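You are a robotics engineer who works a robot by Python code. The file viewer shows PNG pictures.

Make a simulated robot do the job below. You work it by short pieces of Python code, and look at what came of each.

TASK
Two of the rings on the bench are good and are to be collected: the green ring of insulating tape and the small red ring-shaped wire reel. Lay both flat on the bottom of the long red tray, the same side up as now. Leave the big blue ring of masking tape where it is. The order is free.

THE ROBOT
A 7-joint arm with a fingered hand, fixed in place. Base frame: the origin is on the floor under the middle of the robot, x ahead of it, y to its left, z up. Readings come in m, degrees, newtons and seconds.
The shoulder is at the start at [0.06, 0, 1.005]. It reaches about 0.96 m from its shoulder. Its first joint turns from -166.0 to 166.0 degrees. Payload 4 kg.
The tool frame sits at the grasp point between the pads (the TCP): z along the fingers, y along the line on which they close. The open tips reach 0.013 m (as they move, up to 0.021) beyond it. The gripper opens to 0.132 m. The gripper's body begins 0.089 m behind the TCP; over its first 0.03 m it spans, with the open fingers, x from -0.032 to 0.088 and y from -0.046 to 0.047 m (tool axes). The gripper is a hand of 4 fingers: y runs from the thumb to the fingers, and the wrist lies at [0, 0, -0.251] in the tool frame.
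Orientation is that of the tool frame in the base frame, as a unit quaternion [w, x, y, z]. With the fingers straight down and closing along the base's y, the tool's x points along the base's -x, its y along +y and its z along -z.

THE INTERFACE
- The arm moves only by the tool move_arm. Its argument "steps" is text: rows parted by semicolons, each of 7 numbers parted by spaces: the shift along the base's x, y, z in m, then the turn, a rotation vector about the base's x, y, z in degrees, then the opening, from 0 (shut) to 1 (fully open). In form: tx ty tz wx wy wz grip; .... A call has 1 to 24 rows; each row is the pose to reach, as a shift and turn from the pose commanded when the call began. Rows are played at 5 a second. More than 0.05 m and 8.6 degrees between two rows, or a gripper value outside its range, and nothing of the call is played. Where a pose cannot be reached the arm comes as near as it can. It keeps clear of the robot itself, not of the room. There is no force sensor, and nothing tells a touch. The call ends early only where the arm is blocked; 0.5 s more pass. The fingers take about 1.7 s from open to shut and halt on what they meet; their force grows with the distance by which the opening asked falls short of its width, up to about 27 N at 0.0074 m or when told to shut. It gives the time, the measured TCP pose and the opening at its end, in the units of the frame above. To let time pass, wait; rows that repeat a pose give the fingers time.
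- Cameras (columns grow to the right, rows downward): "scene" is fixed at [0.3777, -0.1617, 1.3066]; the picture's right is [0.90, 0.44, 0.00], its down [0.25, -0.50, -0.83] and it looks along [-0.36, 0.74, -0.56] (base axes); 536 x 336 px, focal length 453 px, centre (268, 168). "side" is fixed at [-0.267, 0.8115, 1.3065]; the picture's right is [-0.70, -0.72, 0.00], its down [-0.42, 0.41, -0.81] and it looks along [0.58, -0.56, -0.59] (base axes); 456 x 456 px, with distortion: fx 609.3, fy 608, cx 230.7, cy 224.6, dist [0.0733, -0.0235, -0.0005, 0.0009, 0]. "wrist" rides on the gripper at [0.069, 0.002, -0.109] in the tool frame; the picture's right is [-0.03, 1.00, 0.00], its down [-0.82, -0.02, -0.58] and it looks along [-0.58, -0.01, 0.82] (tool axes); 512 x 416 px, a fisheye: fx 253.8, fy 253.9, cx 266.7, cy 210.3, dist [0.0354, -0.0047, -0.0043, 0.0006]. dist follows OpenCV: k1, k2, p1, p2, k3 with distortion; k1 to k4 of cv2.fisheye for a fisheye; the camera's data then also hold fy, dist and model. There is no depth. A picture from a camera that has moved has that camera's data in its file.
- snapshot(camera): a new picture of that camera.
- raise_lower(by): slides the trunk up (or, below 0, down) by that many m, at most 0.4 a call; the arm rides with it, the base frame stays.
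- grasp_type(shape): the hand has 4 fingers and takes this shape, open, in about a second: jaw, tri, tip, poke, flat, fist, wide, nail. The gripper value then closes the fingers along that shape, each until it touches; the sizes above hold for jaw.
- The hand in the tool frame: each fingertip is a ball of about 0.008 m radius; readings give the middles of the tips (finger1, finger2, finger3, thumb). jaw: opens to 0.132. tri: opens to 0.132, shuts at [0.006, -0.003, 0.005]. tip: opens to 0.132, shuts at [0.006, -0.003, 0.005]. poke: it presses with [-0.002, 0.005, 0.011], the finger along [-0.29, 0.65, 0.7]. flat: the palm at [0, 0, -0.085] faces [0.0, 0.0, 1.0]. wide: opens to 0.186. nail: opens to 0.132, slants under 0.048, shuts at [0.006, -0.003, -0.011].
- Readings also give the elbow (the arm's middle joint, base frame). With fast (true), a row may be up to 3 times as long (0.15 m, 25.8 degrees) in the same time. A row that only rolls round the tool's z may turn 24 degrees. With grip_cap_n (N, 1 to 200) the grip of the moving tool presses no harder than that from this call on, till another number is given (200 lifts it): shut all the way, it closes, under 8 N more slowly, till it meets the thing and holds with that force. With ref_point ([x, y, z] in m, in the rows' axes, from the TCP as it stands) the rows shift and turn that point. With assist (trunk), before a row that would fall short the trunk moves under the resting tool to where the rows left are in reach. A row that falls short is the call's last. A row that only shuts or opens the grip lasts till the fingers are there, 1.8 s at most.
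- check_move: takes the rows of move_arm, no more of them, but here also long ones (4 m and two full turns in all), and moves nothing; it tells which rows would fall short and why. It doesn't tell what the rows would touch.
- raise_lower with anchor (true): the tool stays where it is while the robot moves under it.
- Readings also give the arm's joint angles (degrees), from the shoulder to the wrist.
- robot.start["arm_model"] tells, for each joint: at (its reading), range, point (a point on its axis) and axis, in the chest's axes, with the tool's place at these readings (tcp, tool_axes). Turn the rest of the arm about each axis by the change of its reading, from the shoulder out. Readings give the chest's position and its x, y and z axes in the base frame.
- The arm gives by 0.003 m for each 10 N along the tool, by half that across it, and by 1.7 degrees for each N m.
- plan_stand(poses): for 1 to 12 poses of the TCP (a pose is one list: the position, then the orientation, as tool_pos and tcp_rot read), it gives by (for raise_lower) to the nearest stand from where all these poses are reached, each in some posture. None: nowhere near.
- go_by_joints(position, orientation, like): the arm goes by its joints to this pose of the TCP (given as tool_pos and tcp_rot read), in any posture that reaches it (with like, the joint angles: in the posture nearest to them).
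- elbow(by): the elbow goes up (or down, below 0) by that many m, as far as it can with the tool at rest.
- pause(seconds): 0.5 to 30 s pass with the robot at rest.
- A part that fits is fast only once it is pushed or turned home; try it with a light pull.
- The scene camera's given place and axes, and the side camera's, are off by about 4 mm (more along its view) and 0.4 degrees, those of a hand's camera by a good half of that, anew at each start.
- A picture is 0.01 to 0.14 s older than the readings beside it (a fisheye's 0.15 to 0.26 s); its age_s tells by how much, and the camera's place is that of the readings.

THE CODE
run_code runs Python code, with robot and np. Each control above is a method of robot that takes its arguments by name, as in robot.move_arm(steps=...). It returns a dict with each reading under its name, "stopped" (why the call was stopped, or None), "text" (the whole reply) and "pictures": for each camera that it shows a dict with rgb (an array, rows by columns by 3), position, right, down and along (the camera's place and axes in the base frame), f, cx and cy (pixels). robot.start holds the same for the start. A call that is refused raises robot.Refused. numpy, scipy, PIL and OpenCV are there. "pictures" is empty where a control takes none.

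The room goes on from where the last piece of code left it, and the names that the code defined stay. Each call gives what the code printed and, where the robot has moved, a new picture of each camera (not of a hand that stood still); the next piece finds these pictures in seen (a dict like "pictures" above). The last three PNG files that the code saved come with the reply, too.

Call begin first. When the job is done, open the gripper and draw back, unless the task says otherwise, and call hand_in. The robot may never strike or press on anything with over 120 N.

Request:
begin()

```text
The code runs in /workdir/runs/start0.
time_s: 0.0
tool_pos: [0.0422, 0.413, 1.0217]
tcp_rot: [0.001, 0.0, 1.0, 0.0]
gripper_width: 0.1319
shape: jaw
fingertips: [[0.0179, 0.0739, 0.0055], [-0.018, 0.0735, 0.0053], [-0.0175, -0.0742, 0.0048], [0.0183, -0.0734, 0.0057]]
joint angles: [-82.3, 8.9, 11.5, 103.6, -1.9, 67.7, 4.4]
elbow: [0.0651, 0.0938, 1.3656]
trunk travel left (down, up): [-0.45, 0.14]
chest position: [0.0012, -0.0001, 1.0058]
chest axes: [[1.0, 0.0, -0.0001], [0.0, 1.0, -0.0001], [0.0001, 0.0001, 1.0]]
at 0 s; pictures: scene, wrist, side
```

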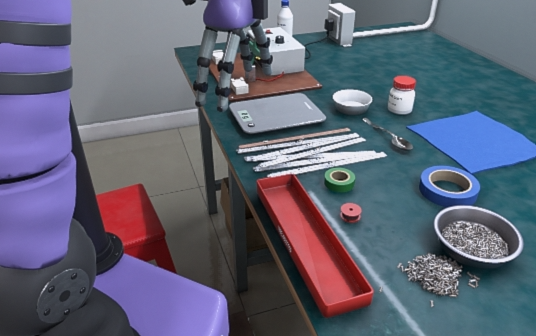

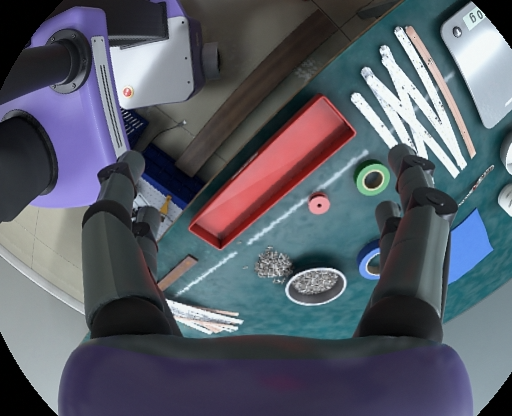

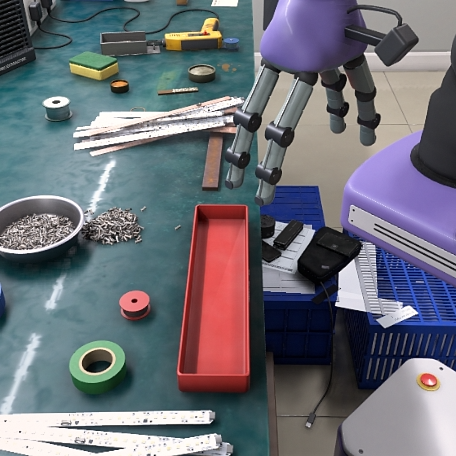

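```python
import cv2
from PIL import Image
S=robot.start
print({k:(v if k not in('pictures','text') else None) for k,v in S.items()})
for c,p in S['pictures'].items():
    print(c,{k:v for k,v in p.items() if k!='rgb'})
def save(p,name,box=None,s=3):
    im=Image.fromarray(p['rgb'])
    if box: im=im.crop(box)
    im=im.resize((int(im.width*s),int(im.height*s)),Image.BICUBIC); im.save(name)
save(S['pictures']['scene'],'a.png',(230,130,536,336),4)
save(S['pictures']['side'],'b.png',(0,180,280,456),4)
save(S['pictures']['wrist'],'c.png',(170,70,420,320),4)
```

```text
{'stopped': None, 'text': None, 'time_s': 0.0, 'tool_pos': [0.0422, 0.413, 1.0217], 'tcp_rot': [0.001, 0.0, 1.0, 0.0], 'gripper_width': 0.1319, 'shape': 'jaw', 'fingertips': [[0.0179, 0.0739, 0.0055], [-0.018, 0.0735, 0.0053], [-0.0175, -0.0742, 0.0048], [0.0183, -0.0734, 0.0057]], 'joint angles': [-82.3, 8.9, 11.5, 103.6, -1.9, 67.7, 4.4], 'elbow': [0.0651, 0.0938, 1.3656], 'trunk travel left (down, up)': [-0.45, 0.14], 'chest position': [0.0012, -0.0001, 1.0058], 'chest axes': [[1.0, 0.0, -0.0001], [0.0, 1.0, -0.0001], [0.0001, 0.0001, 1.0]], 'pictures': None, 'arm_model': {'at': [-82.26, 8.92, 11.51, 103.59, -1.92, 67.68, 4.37], 'range': [[-164.0, 164.0], [-84.0, 118.0], [-147.0, 147.0], [2.0, 147.0], [-164.0, 164.0], [-115.0, 115.0], [-172.0, 172.0]], 'point': [[0.0599, -0.0001, -0.1654], [0.0599, -0.0001, 0.0002], [0.0622, 0.0169, 0.1098], [0.0651, 0.0936, 0.3597], [0.0578, 0.2054, 0.3542], [0.042, 0.4127, 0.2689], [0.042, 0.4127, 0.1989]], 'axis': [[0.0001, 0.0001, -1.0], [-0.9909, 0.1347, -0.0001], [0.0208, 0.1535, 0.9879], [-0.9975, -0.0633, 0.0308], [-0.0703, 0.9224, -0.3797], [-0.9971, -0.0761, -0.0002], [0.0002, 0.0001, -1.0]], 'slides': [False, False, False, False, False, False, False], 'tcp': [0.0421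, 0.4127, 0.0175], 'tool_axes': [[-1.0, 0.0, -0.0002], [0.0, 1.0, 0.0001], [0.0002, 0.0001, -1.0]]}}
scene {'position': array([ 0.3777, -0.1617,  1.3066]), 'right': array([0.8987, 0.4385, 0.    ]), 'down': array([ 0.2453, -0.5028, -0.8289]), 'along': array([-0.3635,  0.7449, -0.5594]), 'f': 453.1, 'cx': 268.0, 'cy': 168.0, 'age_s': 0.095}
wrist {'position': array([-0.0273,  0.4155,  1.1316]), 'right': array([2.490e-02, 9.997e-01, 3.000e-04]), 'down': array([ 0.8158, -0.0204,  0.5779]), 'along': array([ 0.5777, -0.0142, -0.8161]), 'f': 253.8, 'cx': 266.7, 'cy': 210.3, 'fy': 253.9, 'dist': array([ 0.0354, -0.0047, -0.0043,  0.0006]), 'model': 'fisheye', 'age_s': 0.201}
side {'position': array([-0.267 ,  0.8115,  1.3065]), 'right': array([-0.6974, -0.7166,  0.    ]), 'down': array([-0.4236,  0.4122, -0.8066]), 'along': array([ 0.5781, -0.5626, -0.5911]), 'f': 609.3, 'cx': 230.7, 'cy': 224.6, 'fy': 608.0, 'dist': array([ 0.0733, -0.0235, -0.0005,  0.0009,  0.    ]), 'model': 'radial', 'age_s': 0.051}
at 0 s; pictures: a.png, b.png, c.png
```

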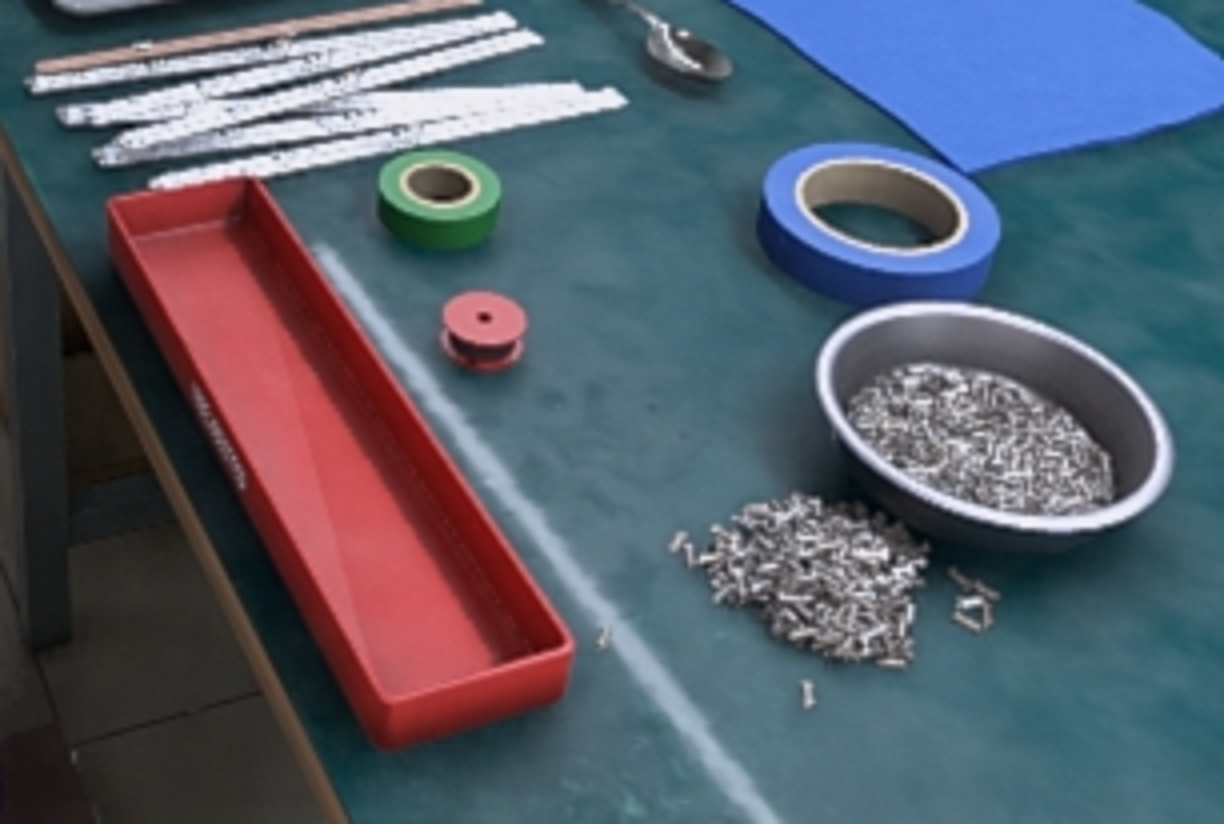

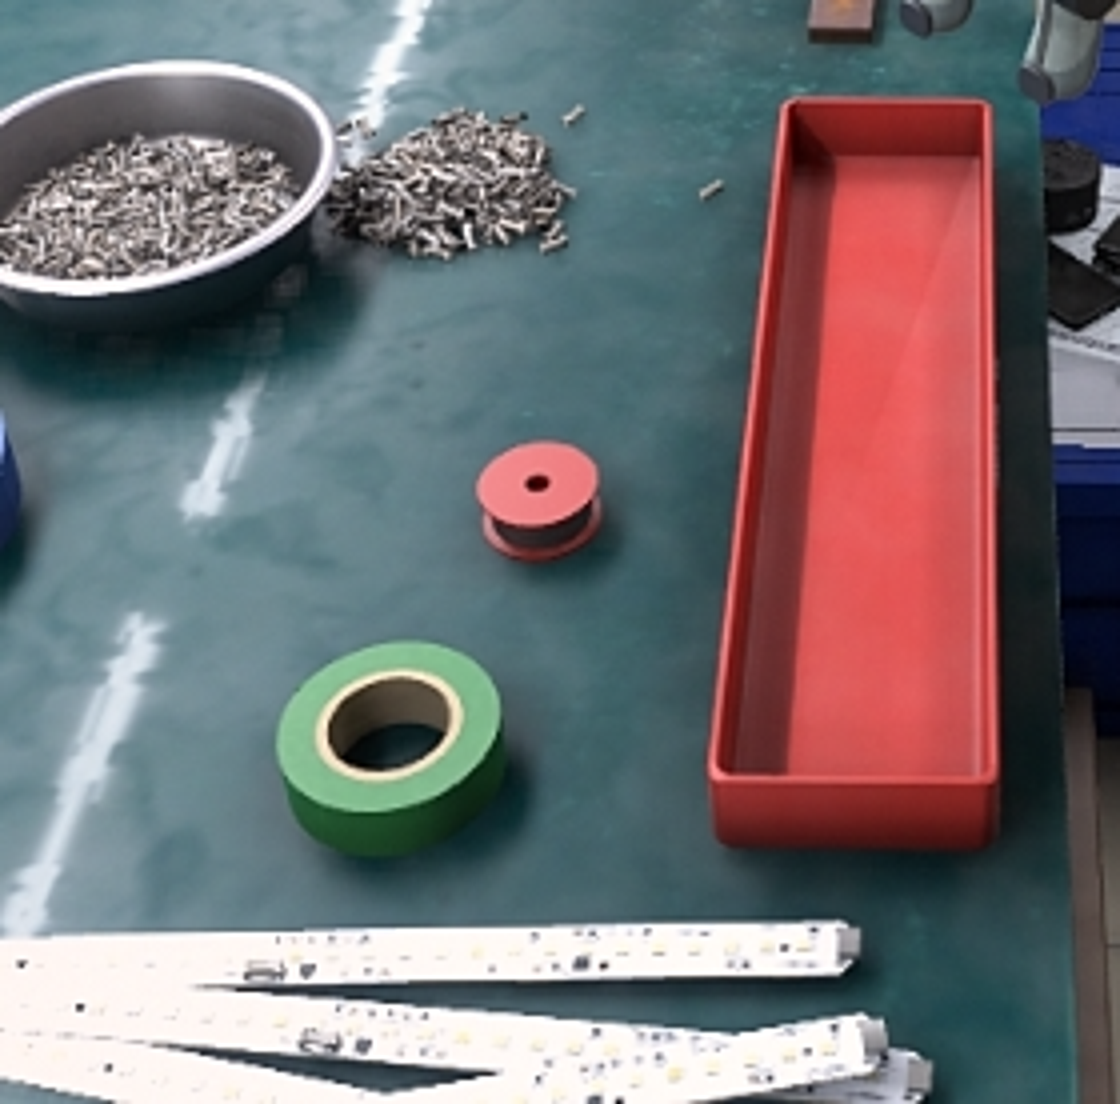

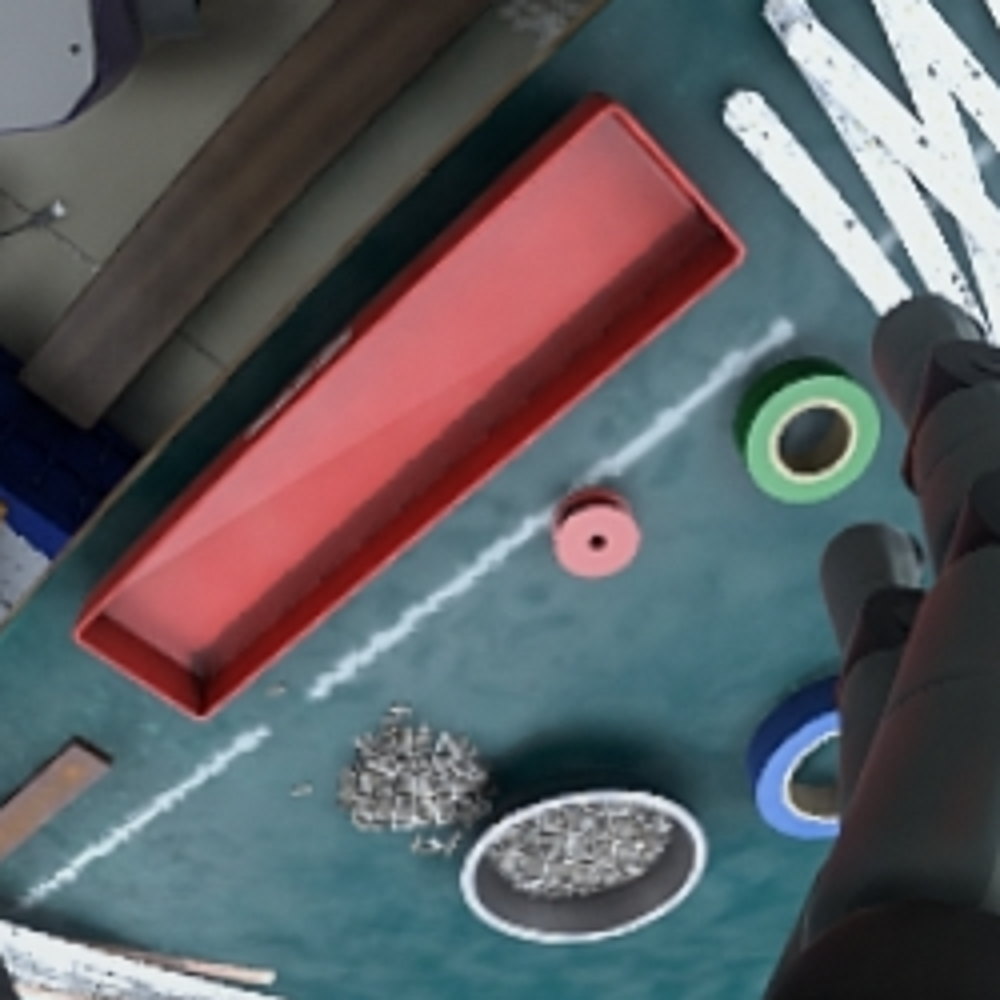

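```python
def ray(p,u,v):
    f=p['f']; fy=p.get('fy',f)
    K=np.array([[f,0,p['cx']],[0,fy,p['cy']],[0,0,1.]])
    pt=np.array([[[u,v]]],float)
    m=p.get('model')
    if m=='fisheye':
        x,y=(u-p['cx'])/f,(v-p['cy'])/fy
        td=np.hypot(x,y); th=td; k=p['dist']
        for _ in range(20):
            th=td/(1+k[0]*th**2+k[1]*th**4+k[2]*th**6+k[3]*th**8)
        d=np.array([np.sin(th)*x/td,np.sin(th)*y/td,np.cos(th)])
    elif m=='radial':
        x,y=cv2.undistortPoints(pt,K,np.array(p['dist']))[0,0]; d=np.array([x,y,1])
    else:
        d=np.array([(u-p['cx'])/f,(v-p['cy'])/fy,1])
    w=d[0]*np.array(p['right'])+d[1]*np.array(p['down'])+d[2]*np.array(p['along'])
    return np.array(p['position']),w/np.linalg.norm(w)
def proj(p,X):
    X=np.atleast_2d(np.array(X,float))-p['position']
    c=np.stack([X@p['right'],X@p['down'],X@p['along']],1)
    f=p['f']; fy=p.get('fy',f); m=p.get('model')
    if m=='fisheye':
        r=np.hypot(c[:,0],c[:,1]); th=np.arctan2(r,c[:,2]); k=p['dist']
        td=th*(1+k[0]*th**2+k[1]*th**4+k[2]*th**6+k[3]*th**8)
        x=td*c[:,0]/r; y=td*c[:,1]/r
    else:
        x=c[:,0]/c[:,2]; y=c[:,1]/c[:,2]
        if m=='radial':
            k1,k2,p1,p2,k3=p['dist']; r2=x*x+y*y; s=1+k1*r2+k2*r2**2+k3*r2**3
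            x,y=x*s+2*p1*x*y+p2*(r2+2*x*x), y*s+p1*(r2+2*y*y)+2*p2*x*y
    return np.stack([f*x+p['cx'],fy*y+p['cy']],1)
def tri(obs):
    A=np.zeros((3,3));b=np.zeros(3);R=[]
    for p,u,v in obs:
        o,d=ray(p,u,v); M=np.eye(3)-np.outer(d,d); A+=M;b+=M@o;R.append((o,M))
    X=np.linalg.solve(A,b)
    return X,[round(float(np.linalg.norm(M@(X-o))),4) for o,M in R]
def onz(p,u,v,z):
    o,d=ray(p,u,v); return o+d*(z-o[2])/d[2]
np.set_printoptions(precision=4,suppress=True)
P0=S['pictures']
A=lambda u,v:(P0['scene'],230+u/4-.5,130+v/4-.5)
B=lambda u,v:(P0['side'],u/4-.5,180+v/4-.5)
C=lambda u,v:(P0['wrist'],170+u/4-.5,70+v/4-.5)
pts={'green':[A(439,183),B(389,724),C(813,438)],'reel':[A(484,317),B(537,483),C(597,541)],
'tray near(y+) in':[A(254,177),B(711,778),C(745,254)],
'tray near out':[A(107,200),B(997,780),C(603,94)],
'tray far in':[A(574,648),B(785,99),C(203,718)],
'tray far out':[A(384,706),B(992,100),C(75,635)],
'screw':[A(603,637),B(711,188),C(277,689)],
'screw2':[A(807,694),B(573,115),C(301,790)],
}
for k,o in pts.items():
    print(k,*tri(o), 'fixed only',*tri(o[:2]))
```

```text
green [0.1726 0.5926 0.7698] [0.0009, 0.003, 0.0039] fixed only [0.1742 0.5927 0.7712] [0.0009, 0.0009]
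reel [0.2257 0.5018 0.7667] [0.0006, 0.0031, 0.0036] fixed only [0.2274 0.5015 0.7681] [0.001, 0.001]
tray near(y+) in [0.0887 0.5451 0.7788] [0.001, 0.0022, 0.0029] fixed only [0.0905 0.5444 0.7793] [0.0005, 0.0005]
tray near out [0.0321 0.4893 0.7811] [0.0017, 0.0029, 0.0046] fixed only [0.034  0.4904 0.7818] [0.0006, 0.0006]
tray far in [0.3178 0.3151 0.7793] [0.0006, 0.0041, 0.0043] fixed only [0.3196 0.3134 0.7818] [0.0013, 0.0013]
tray far out [0.2634 0.2599 0.7792] [0.001, 0.004, 0.0041] fixed only [0.2651 0.2572 0.7817] [0.0005, 0.0005]
screw [0.3232 0.3493 0.7524] [0.0009, 0.0036, 0.0042] fixed only [0.3249 0.348  0.7547] [0.0009, 0.0009]
screw2 [0.4    0.3558 0.752 ] [0.0007, 0.0031, 0.0037] fixed only [0.4012 0.3551 0.7541] [0.0009, 0.0009]
at 0 s; pictures: none, as the robot has not moved
```

```python
from scipy.spatial.transform import Rotation as Rot
def q2R(q): return Rot.from_quat([q[1],q[2],q[3],q[0]])
def Ryaw(a): return Rot.from_euler('z',a,degrees=True)*q2R([0,0,1,0])
cmd={'p':np.array(S['tool_pos']),'R':q2R([0,0,1,0]),'g':1.0}
last=S
def show(r):
    print({k:r[k] for k in ['stopped','time_s','tool_pos','tcp_rot','gripper_width','fingertips','joint angles','elbow'] if k in r})
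def rows_to(p,R,g,step,astep=7.0,nmin=1):
    dp=np.array(p)-cmd['p']; rv=(R*cmd['R'].inv()).as_rotvec(degrees=True)
    n=max(nmin,int(np.ceil(np.linalg.norm(dp)/step)),int(np.ceil(np.linalg.norm(rv)/astep)))
    assert n<=24,n
    return '; '.join(' '.join('%.5f'%x for x in [*(dp*i/n),*(rv*i/n),g]) for i in range(1,n+1))
def go(p=None,R=None,g=None,step=0.02,nmin=1,**kw):
    global last
    p=cmd['p'] if p is None else np.array(p,float); R=cmd['R'] if R is None else R; g=cmd['g'] if g is None else g
    r=robot.move_arm(steps=rows_to(p,R,g,step,nmin=nmin),**kw)
    cmd.update(p=p,R=R,g=g); last=r; show(r)
    if r['stopped']: print(r['text'])
    return r
print(robot.check_move(steps=rows_to([0.1726,0.5926,0.92],Ryaw(45),1,0.02))['text'])
r=go([0.1726,0.5926,0.92],Ryaw(45))
print(r['text'])
```

```text
every row is in reach
fingertips at the last pose, as now bent (base frame): [[0.107, 0.632, 0.916], [0.133, 0.657, 0.916], [0.238, 0.553, 0.916], [0.212, 0.527, 0.916]]
{'stopped': None, 'time_s': 3.1, 'tool_pos': [0.1737, 0.5913, 0.9202], 'tcp_rot': [-0.001, -0.383, 0.924, 0.0], 'gripper_width': 0.1319, 'fingertips': [[0.0179, 0.0739, 0.0055], [-0.018, 0.0735, 0.0053], [-0.0175, -0.0742, 0.0048], [0.0183, -0.0734, 0.0057]], 'joint angles': [-70.6, 44.0, 16.1, 66.9, -11.7, 70.7, -48.9], 'elbow': [0.1436, 0.2698, 1.2472]}
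time_s: 3.1
tool_pos: [0.1737, 0.5913, 0.9202]
tcp_rot: [-0.001, -0.383, 0.924, 0.0]
gripper_width: 0.1319
shape: jaw
fingertips: [[0.0179, 0.0739, 0.0055], [-0.018, 0.0735, 0.0053], [-0.0175, -0.0742, 0.0048], [0.0183, -0.0734, 0.0057]]
joint angles: [-70.6, 44.0, 16.1, 66.9, -11.7, 70.7, -48.9]
elbow: [0.1436, 0.2698, 1.2472]
joints allow a turn about the tool's z of: [250.0, -140.0]
trunk travel left (down, up): [-0.45, 0.14]
chest position: [0.0011, -0.0003, 1.0058]
chest axes: [[1.0, 0.0, 0.0], [0.0, 1.0, 0.0001], [0.0, -0.0001, 1.0]]
at 3 s; pictures: scene, wrist, side
```

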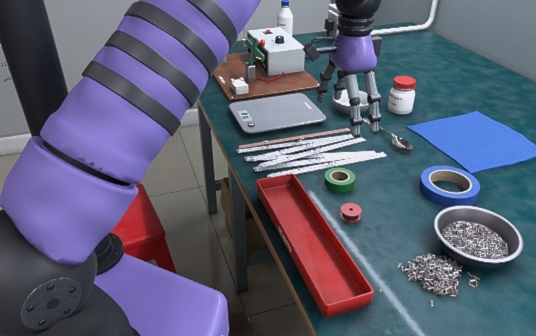

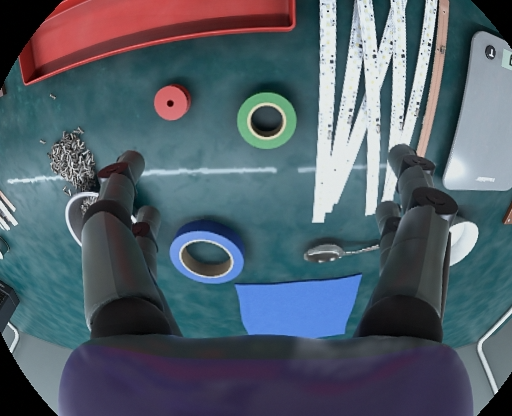

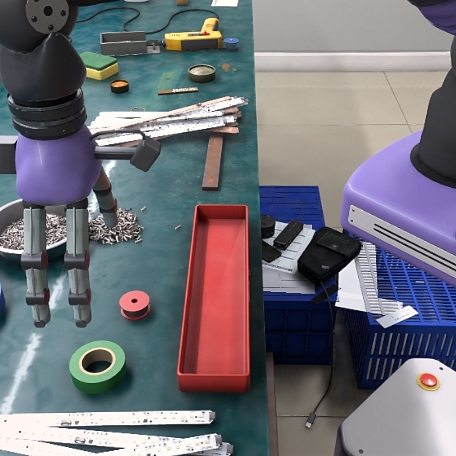

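```python
P1=dict(seen)
print({k:v for k,v in P1['wrist'].items() if k!='rgb'})
save(P1['wrist'],'a.png',(140,0,350,170),6)
save(P1['side'],'b.png',(0,180,280,456),4)
```

```text
{'position': array([0.1239, 0.5457, 1.0292]), 'right': array([-0.6891,  0.7247, -0.0002]), 'down': array([0.5926, 0.5636, 0.5755]), 'along': array([ 0.4171,  0.3964, -0.8179]), 'f': 253.8, 'cx': 266.7, 'cy': 210.3, 'fy': 253.9, 'dist': array([ 0.0354, -0.0047, -0.0043,  0.0006]), 'model': 'fisheye', 'age_s': 0.212}
at 3 s; pictures: a.png, b.png
```

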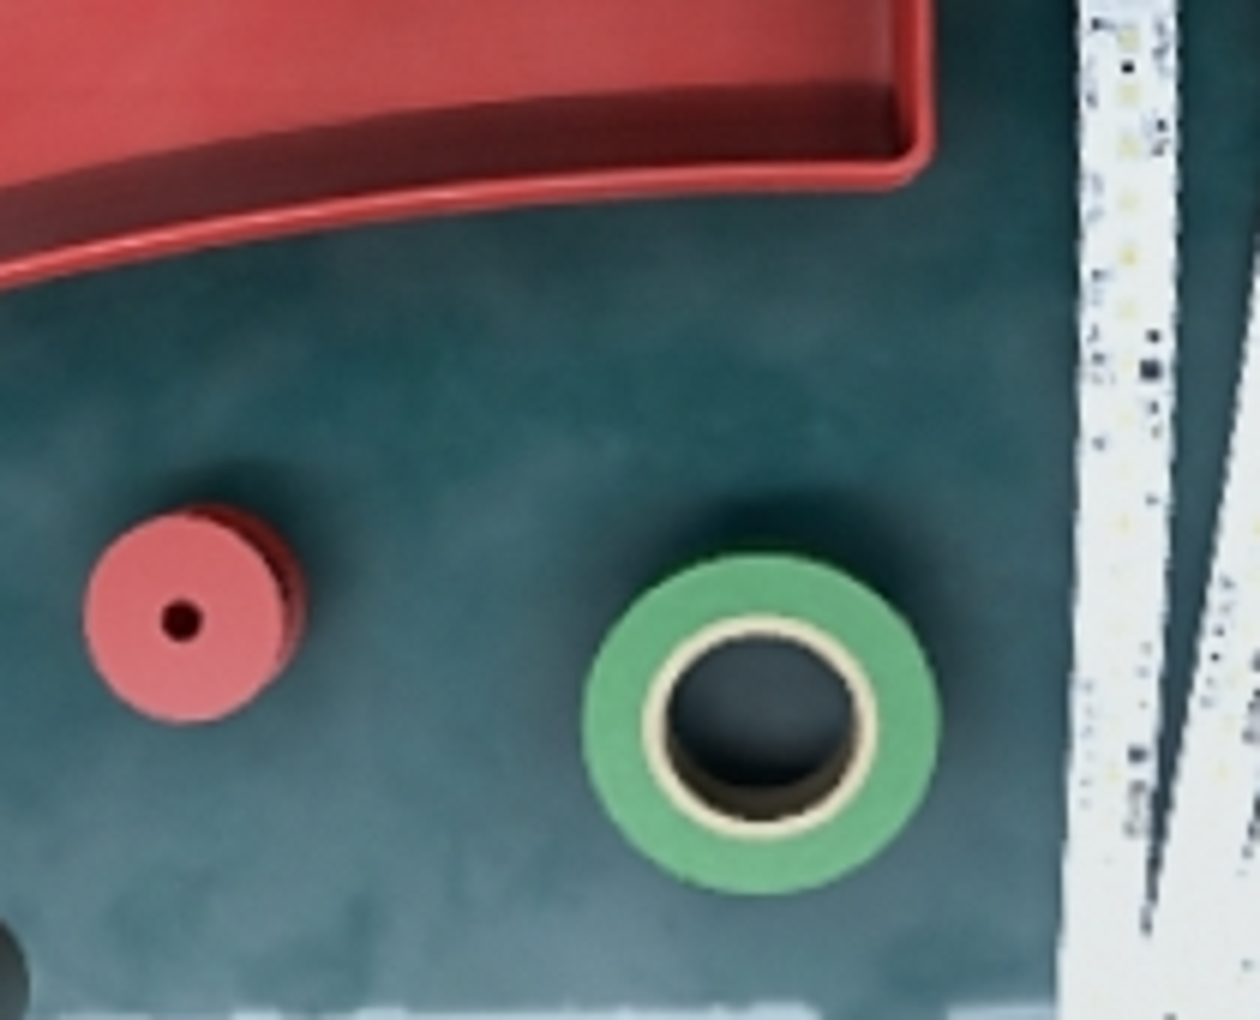

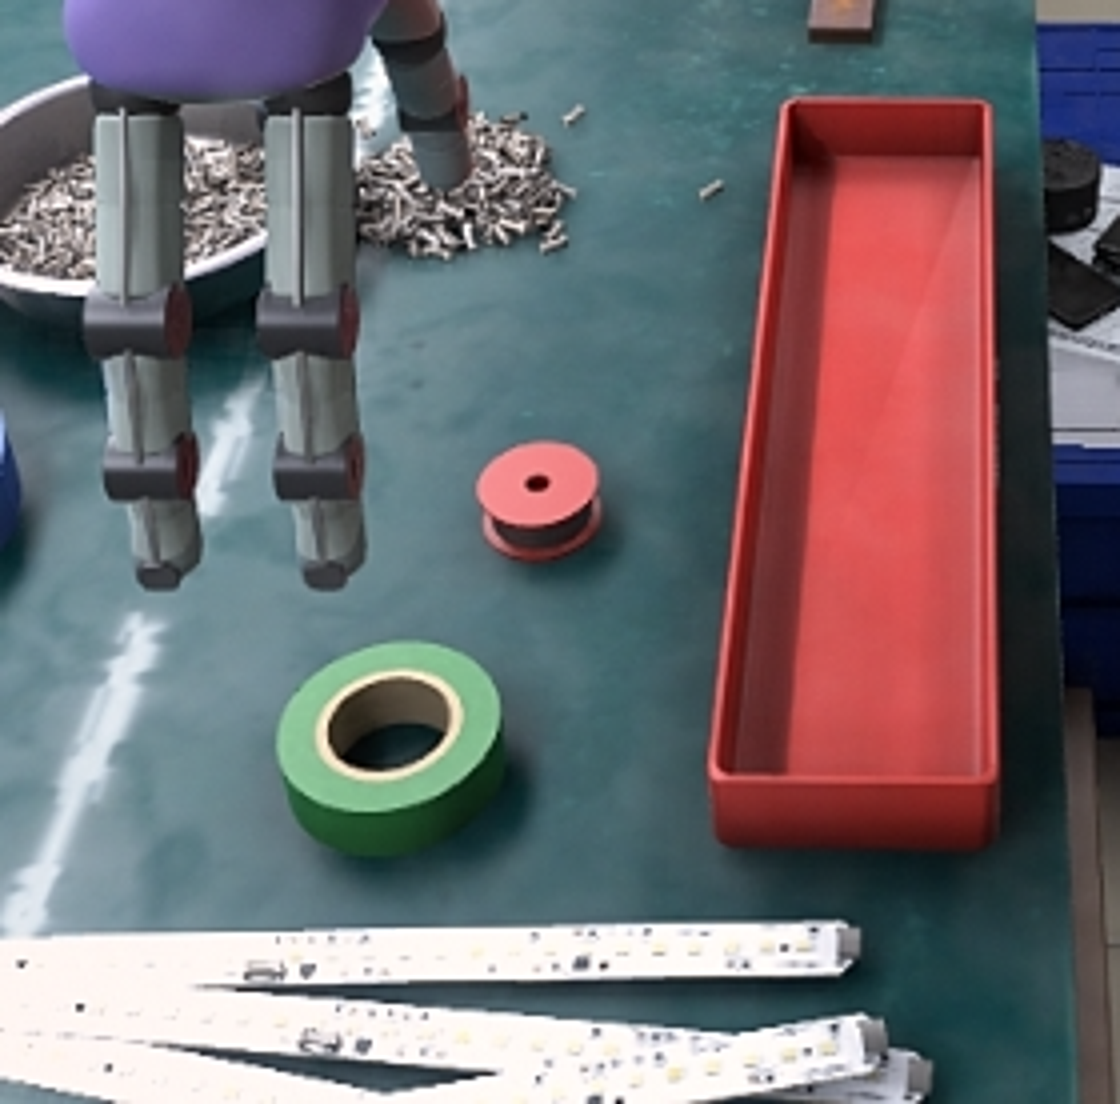

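```python
D=lambda u,v:(P1['wrist'],140+u/6-.5,v/6-.5)
pts['green'].append(D(760,726)); pts['reel'].append(D(181,620)); pts['tray near(y+) in'].append(D(925,173))
for k in ['green','reel','tray near(y+) in']:
    o=pts[k]; print(k,*tri(o),'wrist only',*tri(o[2:]), 'w1+fixed',*tri([o[0],o[1],o[3]]))
zg=0.769
e=[onz(*D(*x),zg) for x in [(582,722),(941,722),(760,553),(760,894)]]
print(np.array(e),np.linalg.norm(e[0]-e[1]),np.linalg.norm(e[2]-e[3]),np.mean(e,0))
e=[onz(*D(*x),0.767) for x in [(84,615),(283,625),(183,513),(185,722)]]
print(np.array(e),np.linalg.norm(e[0]-e[1]),np.linalg.norm(e[2]-e[3]),np.mean(e,0))
ty=np.array([-1,1,0])/2**.5; tx=np.array([-1,-1,0])/2**.5
g=onz(*D(760,726),zg)
for v in (600,720,850):
    s=onz(*D(1070,v),0.753); print('strip',(s-g)@ty,(s-g)@tx)
# heights from side camera
def height(top,bot,ztop):
    T=onz(*top,ztop); o,d=ray(*bot); t=((T-o)[:2]@d[:2])/(d[:2]@d[:2]); return (o+t*d)[2]
print('green bottom',height(B(372,812),B(374,856),0.7705))
print('reel bottom',height(B(536,526),B(538,562),0.7675))
print('tray bottom',height(B(850,783),B(850,848),0.780),'floor',height(B(900,103),B(900,156),0.780))
```

```text
green [0.1731 0.5927 0.7697] [0.0006, 0.0026, 0.0043, 0.0014] wrist only [0.1764 0.5963 0.7562] [0.0011, 0.0011] w1+fixed [0.1742 0.5927 0.7712] [0.001, 0.0009, 0.0]
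reel [0.2264 0.5023 0.7665] [0.0001, 0.0027, 0.0041, 0.0018] wrist only [0.2306 0.5026 0.7558] [0.0018, 0.0018] w1+fixed [0.2273 0.5024 0.7679] [0.0014, 0.0011, 0.0011]
tray near(y+) in [0.089  0.5457 0.7783] [0.0005, 0.0023, 0.0032, 0.0015] wrist only [0.0886 0.5473 0.7704] [0.0005, 0.0005] w1+fixed [0.0902 0.5456 0.7792] [0.001, 0.001, 0.0013]
[[0.1951 0.5701 0.769 ]
 [0.1523 0.6151 0.769 ]
 [0.1527 0.5723 0.769 ]
 [0.1975 0.6148 0.769 ]] 0.06206778088677798 0.06184612299598904 [0.1744 0.5931 0.769 ]
[[0.2385 0.4879 0.767 ]
 [0.2167 0.5187 0.767 ]
 [0.212  0.4922 0.767 ]
 [0.2428 0.5149 0.767 ]] 0.03776205850168263 0.038243586100697204 [0.2275 0.5034 0.767 ]
strip 0.05604568305074714 0.019402322202379085
strip 0.05713631046188412 -0.003311165216355182
strip 0.05862710085419504 -0.02915680291992723
green bottom 0.7526727786608141
reel bottom 0.7519255554795203
tray bottom 0.7527959243984094 floor 0.7550324681218599
at 3 s; pictures: none, as the robot has not moved
```

```python
views=[(P0['wrist'],S),(P1['wrist'],last)]
fixedviews=[(P0,S),(P1,last)]
def look():
    robot.pause(seconds=0.5)
    r=robot.snapshot(camera='wrist')
    return r
for p,a,gp in [([0.1726,0.5926,0.85],45,0.62),([0.227,0.502,0.85],45,0.62),([0.16,0.42,0.87],45,0.62),([0.24,0.36,0.87],45,0.62)]:
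    r=go(p,Ryaw(a),gp)
    s=look(); views.append((s['pictures']['wrist'],r)); fixedviews.append((r['pictures'],r))
print(s.keys())
im=np.vstack([np.hstack([views[2][0]['rgb'],views[3][0]['rgb']]),np.hstack([views[4][0]['rgb'],views[5][0]['rgb']])])
Image.fromarray(im).resize((1536,1248),Image.BICUBIC).save('a.png')
```

```text
{'stopped': None, 'time_s': 4.4, 'tool_pos': [0.1751, 0.5908, 0.8495], 'tcp_rot': [0.0, -0.383, 0.924, -0.001], 'gripper_width': 0.0759, 'fingertips': [[0.019, 0.0406, 0.0051], [-0.0176, 0.0397, 0.0055], [-0.0178, -0.0398, 0.0056], [0.0181, -0.0498, 0.0058]], 'joint angles': [-70.4, 47.8, 15.5, 72.1, -13.0, 61.8, -47.8], 'elbow': [0.1512, 0.2839, 1.2252]}
{'stopped': None, 'time_s': 6.6, 'tool_pos': [0.2265, 0.5014, 0.8503], 'tcp_rot': [0.0, -0.383, 0.924, 0.001], 'gripper_width': 0.0815, 'fingertips': [[0.018, 0.0495, 0.0049], [-0.0181, 0.0486, 0.0059], [-0.0171, -0.0499, 0.0045], [0.0177, -0.0481, 0.0048]], 'joint angles': [-61.6, 37.0, 14.5, 92.9, -11.1, 51.4, -54.8], 'elbow': [0.1728, 0.2256, 1.278]}
{'stopped': None, 'time_s': 8.7, 'tool_pos': [0.1607, 0.42, 0.8676], 'tcp_rot': [0.0, -0.382, 0.924, 0.001], 'gripper_width': 0.0815, 'fingertips': [[0.018, 0.0495, 0.0049], [-0.0181, 0.0486, 0.0059], [-0.0171, -0.0499, 0.0045], [0.0177, -0.0481, 0.0048]], 'joint angles': [-62.7, 23.2, 16.9, 113.6, -9.5, 44.4, -49.8], 'elbow': [0.1313, 0.1659, 1.3268]}
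{'stopped': None, 'time_s': 10.6, 'tool_pos': [0.2393, 0.3613, 0.8699], 'tcp_rot': [-0.001, -0.382, 0.924, 0.0], 'gripper_width': 0.0815, 'fingertips': [[0.018, 0.0495, 0.0049], [-0.0181, 0.0486, 0.0059], [-0.0171, -0.0499, 0.0045], [0.0177, -0.0481, 0.0048]], 'joint angles': [-49.9, 19.4, 16.0, 119.3, -7.8, 42.3, -64.1], 'elbow': [0.1545, 0.1285, 1.3409]}
dict_keys(['stopped', 'text', 'taken', 'pictures'])
at 11 s; pictures: scene, wrist, side, a.png
```

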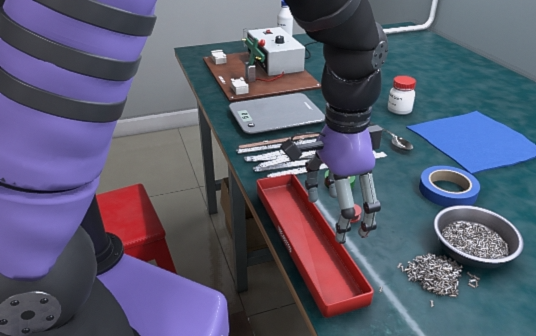

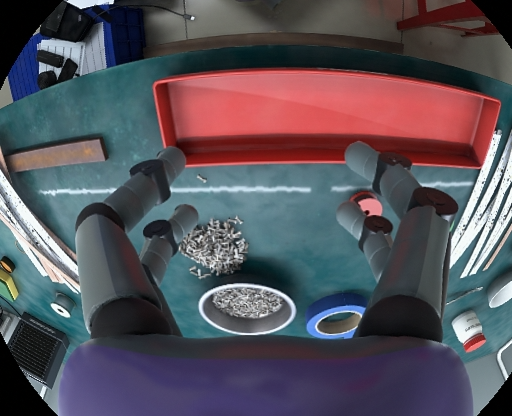

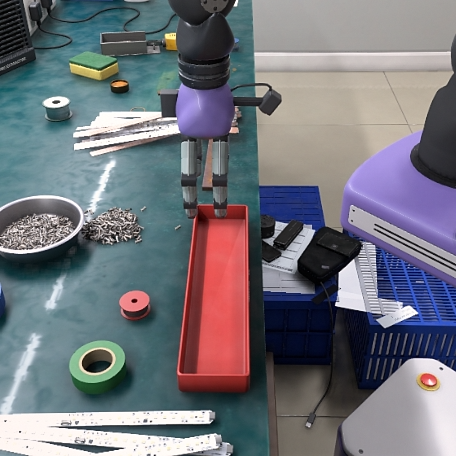

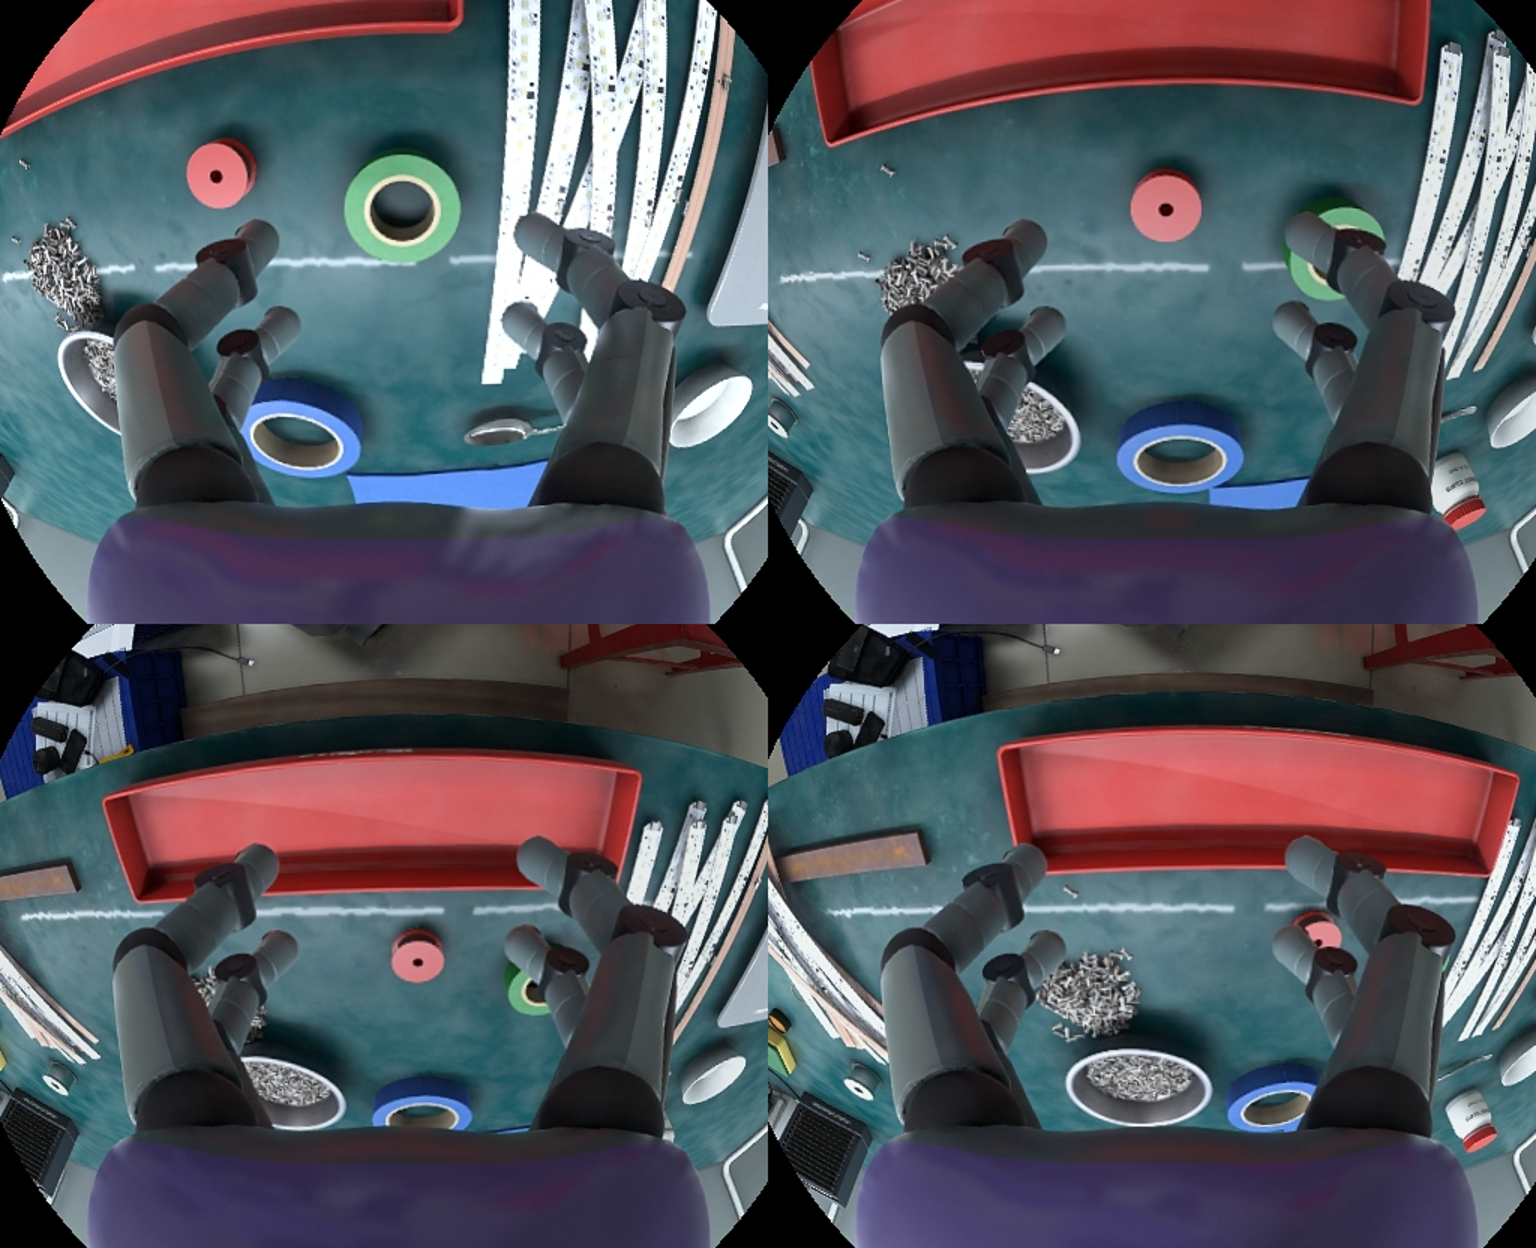

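```python
def E(i,u,v):
    ox,oy=[(0,0),(768,0),(0,624),(768,624)][i-2]
    return (views[i][0],(u-ox)/1.5-.5,(v-oy)/1.5-.5)
def darkc(p,u,v,rad=6):
    g=p['rgb'][...,0].astype(float); yy,xx=np.mgrid[:g.shape[0],:g.shape[1]]
    for _ in range(3):
        m=(xx-u)**2+(yy-v)**2<rad**2
        w=np.clip(np.percentile(g[m],80)-g-15,0,None)*m
        u,v=(w*xx).sum()/w.sum(),(w*yy).sum()/w.sum()
    return (p,u,v)
reel=[darkc(*o,rad=r_) for o,r_ in [(pts['reel'][2],4),(pts['reel'][3],6),(E(2,216,176),7),(E(3,1166,210),8),(E(4,418,962),6)]]
print([np.round(o[1:],1) for o in reel])
print('reel',*tri(reel)); print('reel',*tri(reel[1:]))
for o in reel: print(onz(*o,0.767))
print('green',*tri([pts['green'][2],pts['green'][3],E(2,402,210)]), onz(*E(2,402,210),0.77))
sc=[pts['screw'][2],E(2,24,163),E(3,887,170),E(5,1070,891)]
print('screw',*tri(sc))
for v,r in views: print(v['position'],r['tool_pos'], np.array(r['tool_pos'])+q2R(r['tcp_rot']).apply([0.069,0.002,-0.109]))
cs={'ni':[pts['tray near(y+) in'][2],pts['tray near(y+) in'][3],E(2,461,27),E(3,1421,103),E(5,1492,875)],
'no':[pts['tray near out'][2],E(4,641,772),E(5,1519,777)],
'fi':[pts['tray far in'][2],E(3,829,145),E(4,136,900)],
'fo':[pts['tray far out'][2],E(4,104,800),E(5,999,746)]}
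for k,o in cs.items(): print(k,*tri(o))
```

```text
[array([318.9, 205.1]), array([169.8, 103. ]), array([143.7, 117.3]), array([264.9, 139.4]), array([278.2, 225.2])]
reel [0.2275 0.502  0.7618] [0.0019, 0.0024, 0.0018, 0.0001, 0.0009]
reel [0.2276 0.5018 0.7628] [0.0021, 0.0014, 0.0003, 0.0014]
[0.2218 0.5011 0.767 ]
[0.2278 0.5036 0.767 ]
[0.2254 0.5013 0.767 ]
[0.2262 0.501  0.767 ]
[0.2237 0.499  0.767 ]
green [0.1758 0.5949 0.7577] [0.0018, 0.0011, 0.0018] [0.1725 0.59   0.77  ]
screw [0.3226 0.349  0.7501] [0.0022, 0.0012, 0.0014, 0.0005]
[-0.0273  0.4155  1.1316] [0.0422, 0.413, 1.0217] [-0.027   0.415   1.1306]
[0.1239 0.5457 1.0292] [0.1737, 0.5913, 0.9202] [0.1237 0.544  1.0293]
[0.1243 0.5437 0.9603] [0.1751, 0.5908, 0.8495] [0.1248 0.5436 0.9585]
[0.1768 0.4565 0.9581] [0.2265, 0.5014, 0.8503] [0.1764 0.4538 0.9593]
[0.1103 0.3744 0.9774] [0.1607, 0.42, 0.8676] [0.1105 0.3725 0.9766]
[0.1877 0.315  0.9797] [0.2393, 0.3613, 0.8699] [0.1892 0.3141 0.979 ]
ni [0.0874 0.5459 0.7766] [0.0011, 0.0025, 0.0009, 0.0002, 0.0021]
no [0.0312 0.4906 0.7754] [0.0034, 0.0014, 0.0024]
fi [0.3184 0.3142 0.7743] [0.0016, 0.001, 0.0008]
fo [0.2635 0.261  0.7751] [0.0008, 0.0016, 0.0014]
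at 11 s; pictures: none, as the robot has not moved
```

```python
from PIL import ImageDraw
def tips(r): return np.array(r['tool_pos'])+q2R(r['tcp_rot']).apply(np.array(r['fingertips']))
def overlay(p,balls,box,s,rad=0.008,lines=[]):
    im=Image.fromarray(p['rgb']).crop(box); im=im.resize((im.width*s,im.height*s),Image.BICUBIC); d=ImageDraw.Draw(im)
    T=lambda uv:[((u-box[0]+.5)*s,(v-box[1]+.5)*s) for u,v in uv]
    for X in balls:
        n=X-p['position']; n/=np.linalg.norm(n); a=np.cross(n,[0,0.1,1]); a/=np.linalg.norm(a); b=np.cross(n,a)
        t=np.linspace(0,2*np.pi,30); d.line(T(proj(p,X+rad*(np.outer(np.cos(t),a)+np.outer(np.sin(t),b)))),fill=(255,255,0))
    for L in lines: d.line(T(proj(p,L)),fill=(0,255,255))
    return im
ims=[]
for i in (1,2,3,4,5):
    Pp,r=fixedviews[i]
    row=[]
    for c in ('scene','side'):
        uv=proj(Pp[c],tips(r)).mean(0).astype(int)
        row.append(np.array(overlay(Pp[c],tips(r),(uv[0]-45,uv[1]-55,uv[0]+45,uv[1]+55),4)))
    ims.append(np.vstack(row))
Image.fromarray(np.hstack(ims)).save('a.png')
v=views[5][0]; r=views[5][1]
overlay(v,tips(r),(130,110,410,270),5).save('b.png')
```

```text
Traceback (most recent call last):
  File "code8", line 17, in <module>
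    uv=proj(Pp[c],tips(r)).mean(0).astype(int)
            ~~^^^
KeyError: 'scene'
at 11 s; pictures: none, as the robot has not moved
```

```python
P5=dict(seen)
fixedviews=[(P0,S),(P1,views[1][1]),(P5,views[5][1])]
ims=[]
for Pp,r in fixedviews:
    row=[]
    for c in ('scene','side'):
        uv=proj(Pp[c],tips(r)).mean(0).astype(int)
        w=80 if c=='side' else 50
        im=overlay(Pp[c],tips(r),(uv[0]-w,uv[1]-w,uv[0]+w,uv[1]+w),5 if c=='side' else 8).resize((640,640))
        row.append(np.array(im))
    ims.append(np.vstack(row))
Image.fromarray(np.hstack(ims)).save('a.png')
v=views[5][0]; r=views[5][1]
overlay(v,tips(r),(130,110,410,270),5).save('b.png')
```

```text
at 11 s; pictures: a.png, b.png
```

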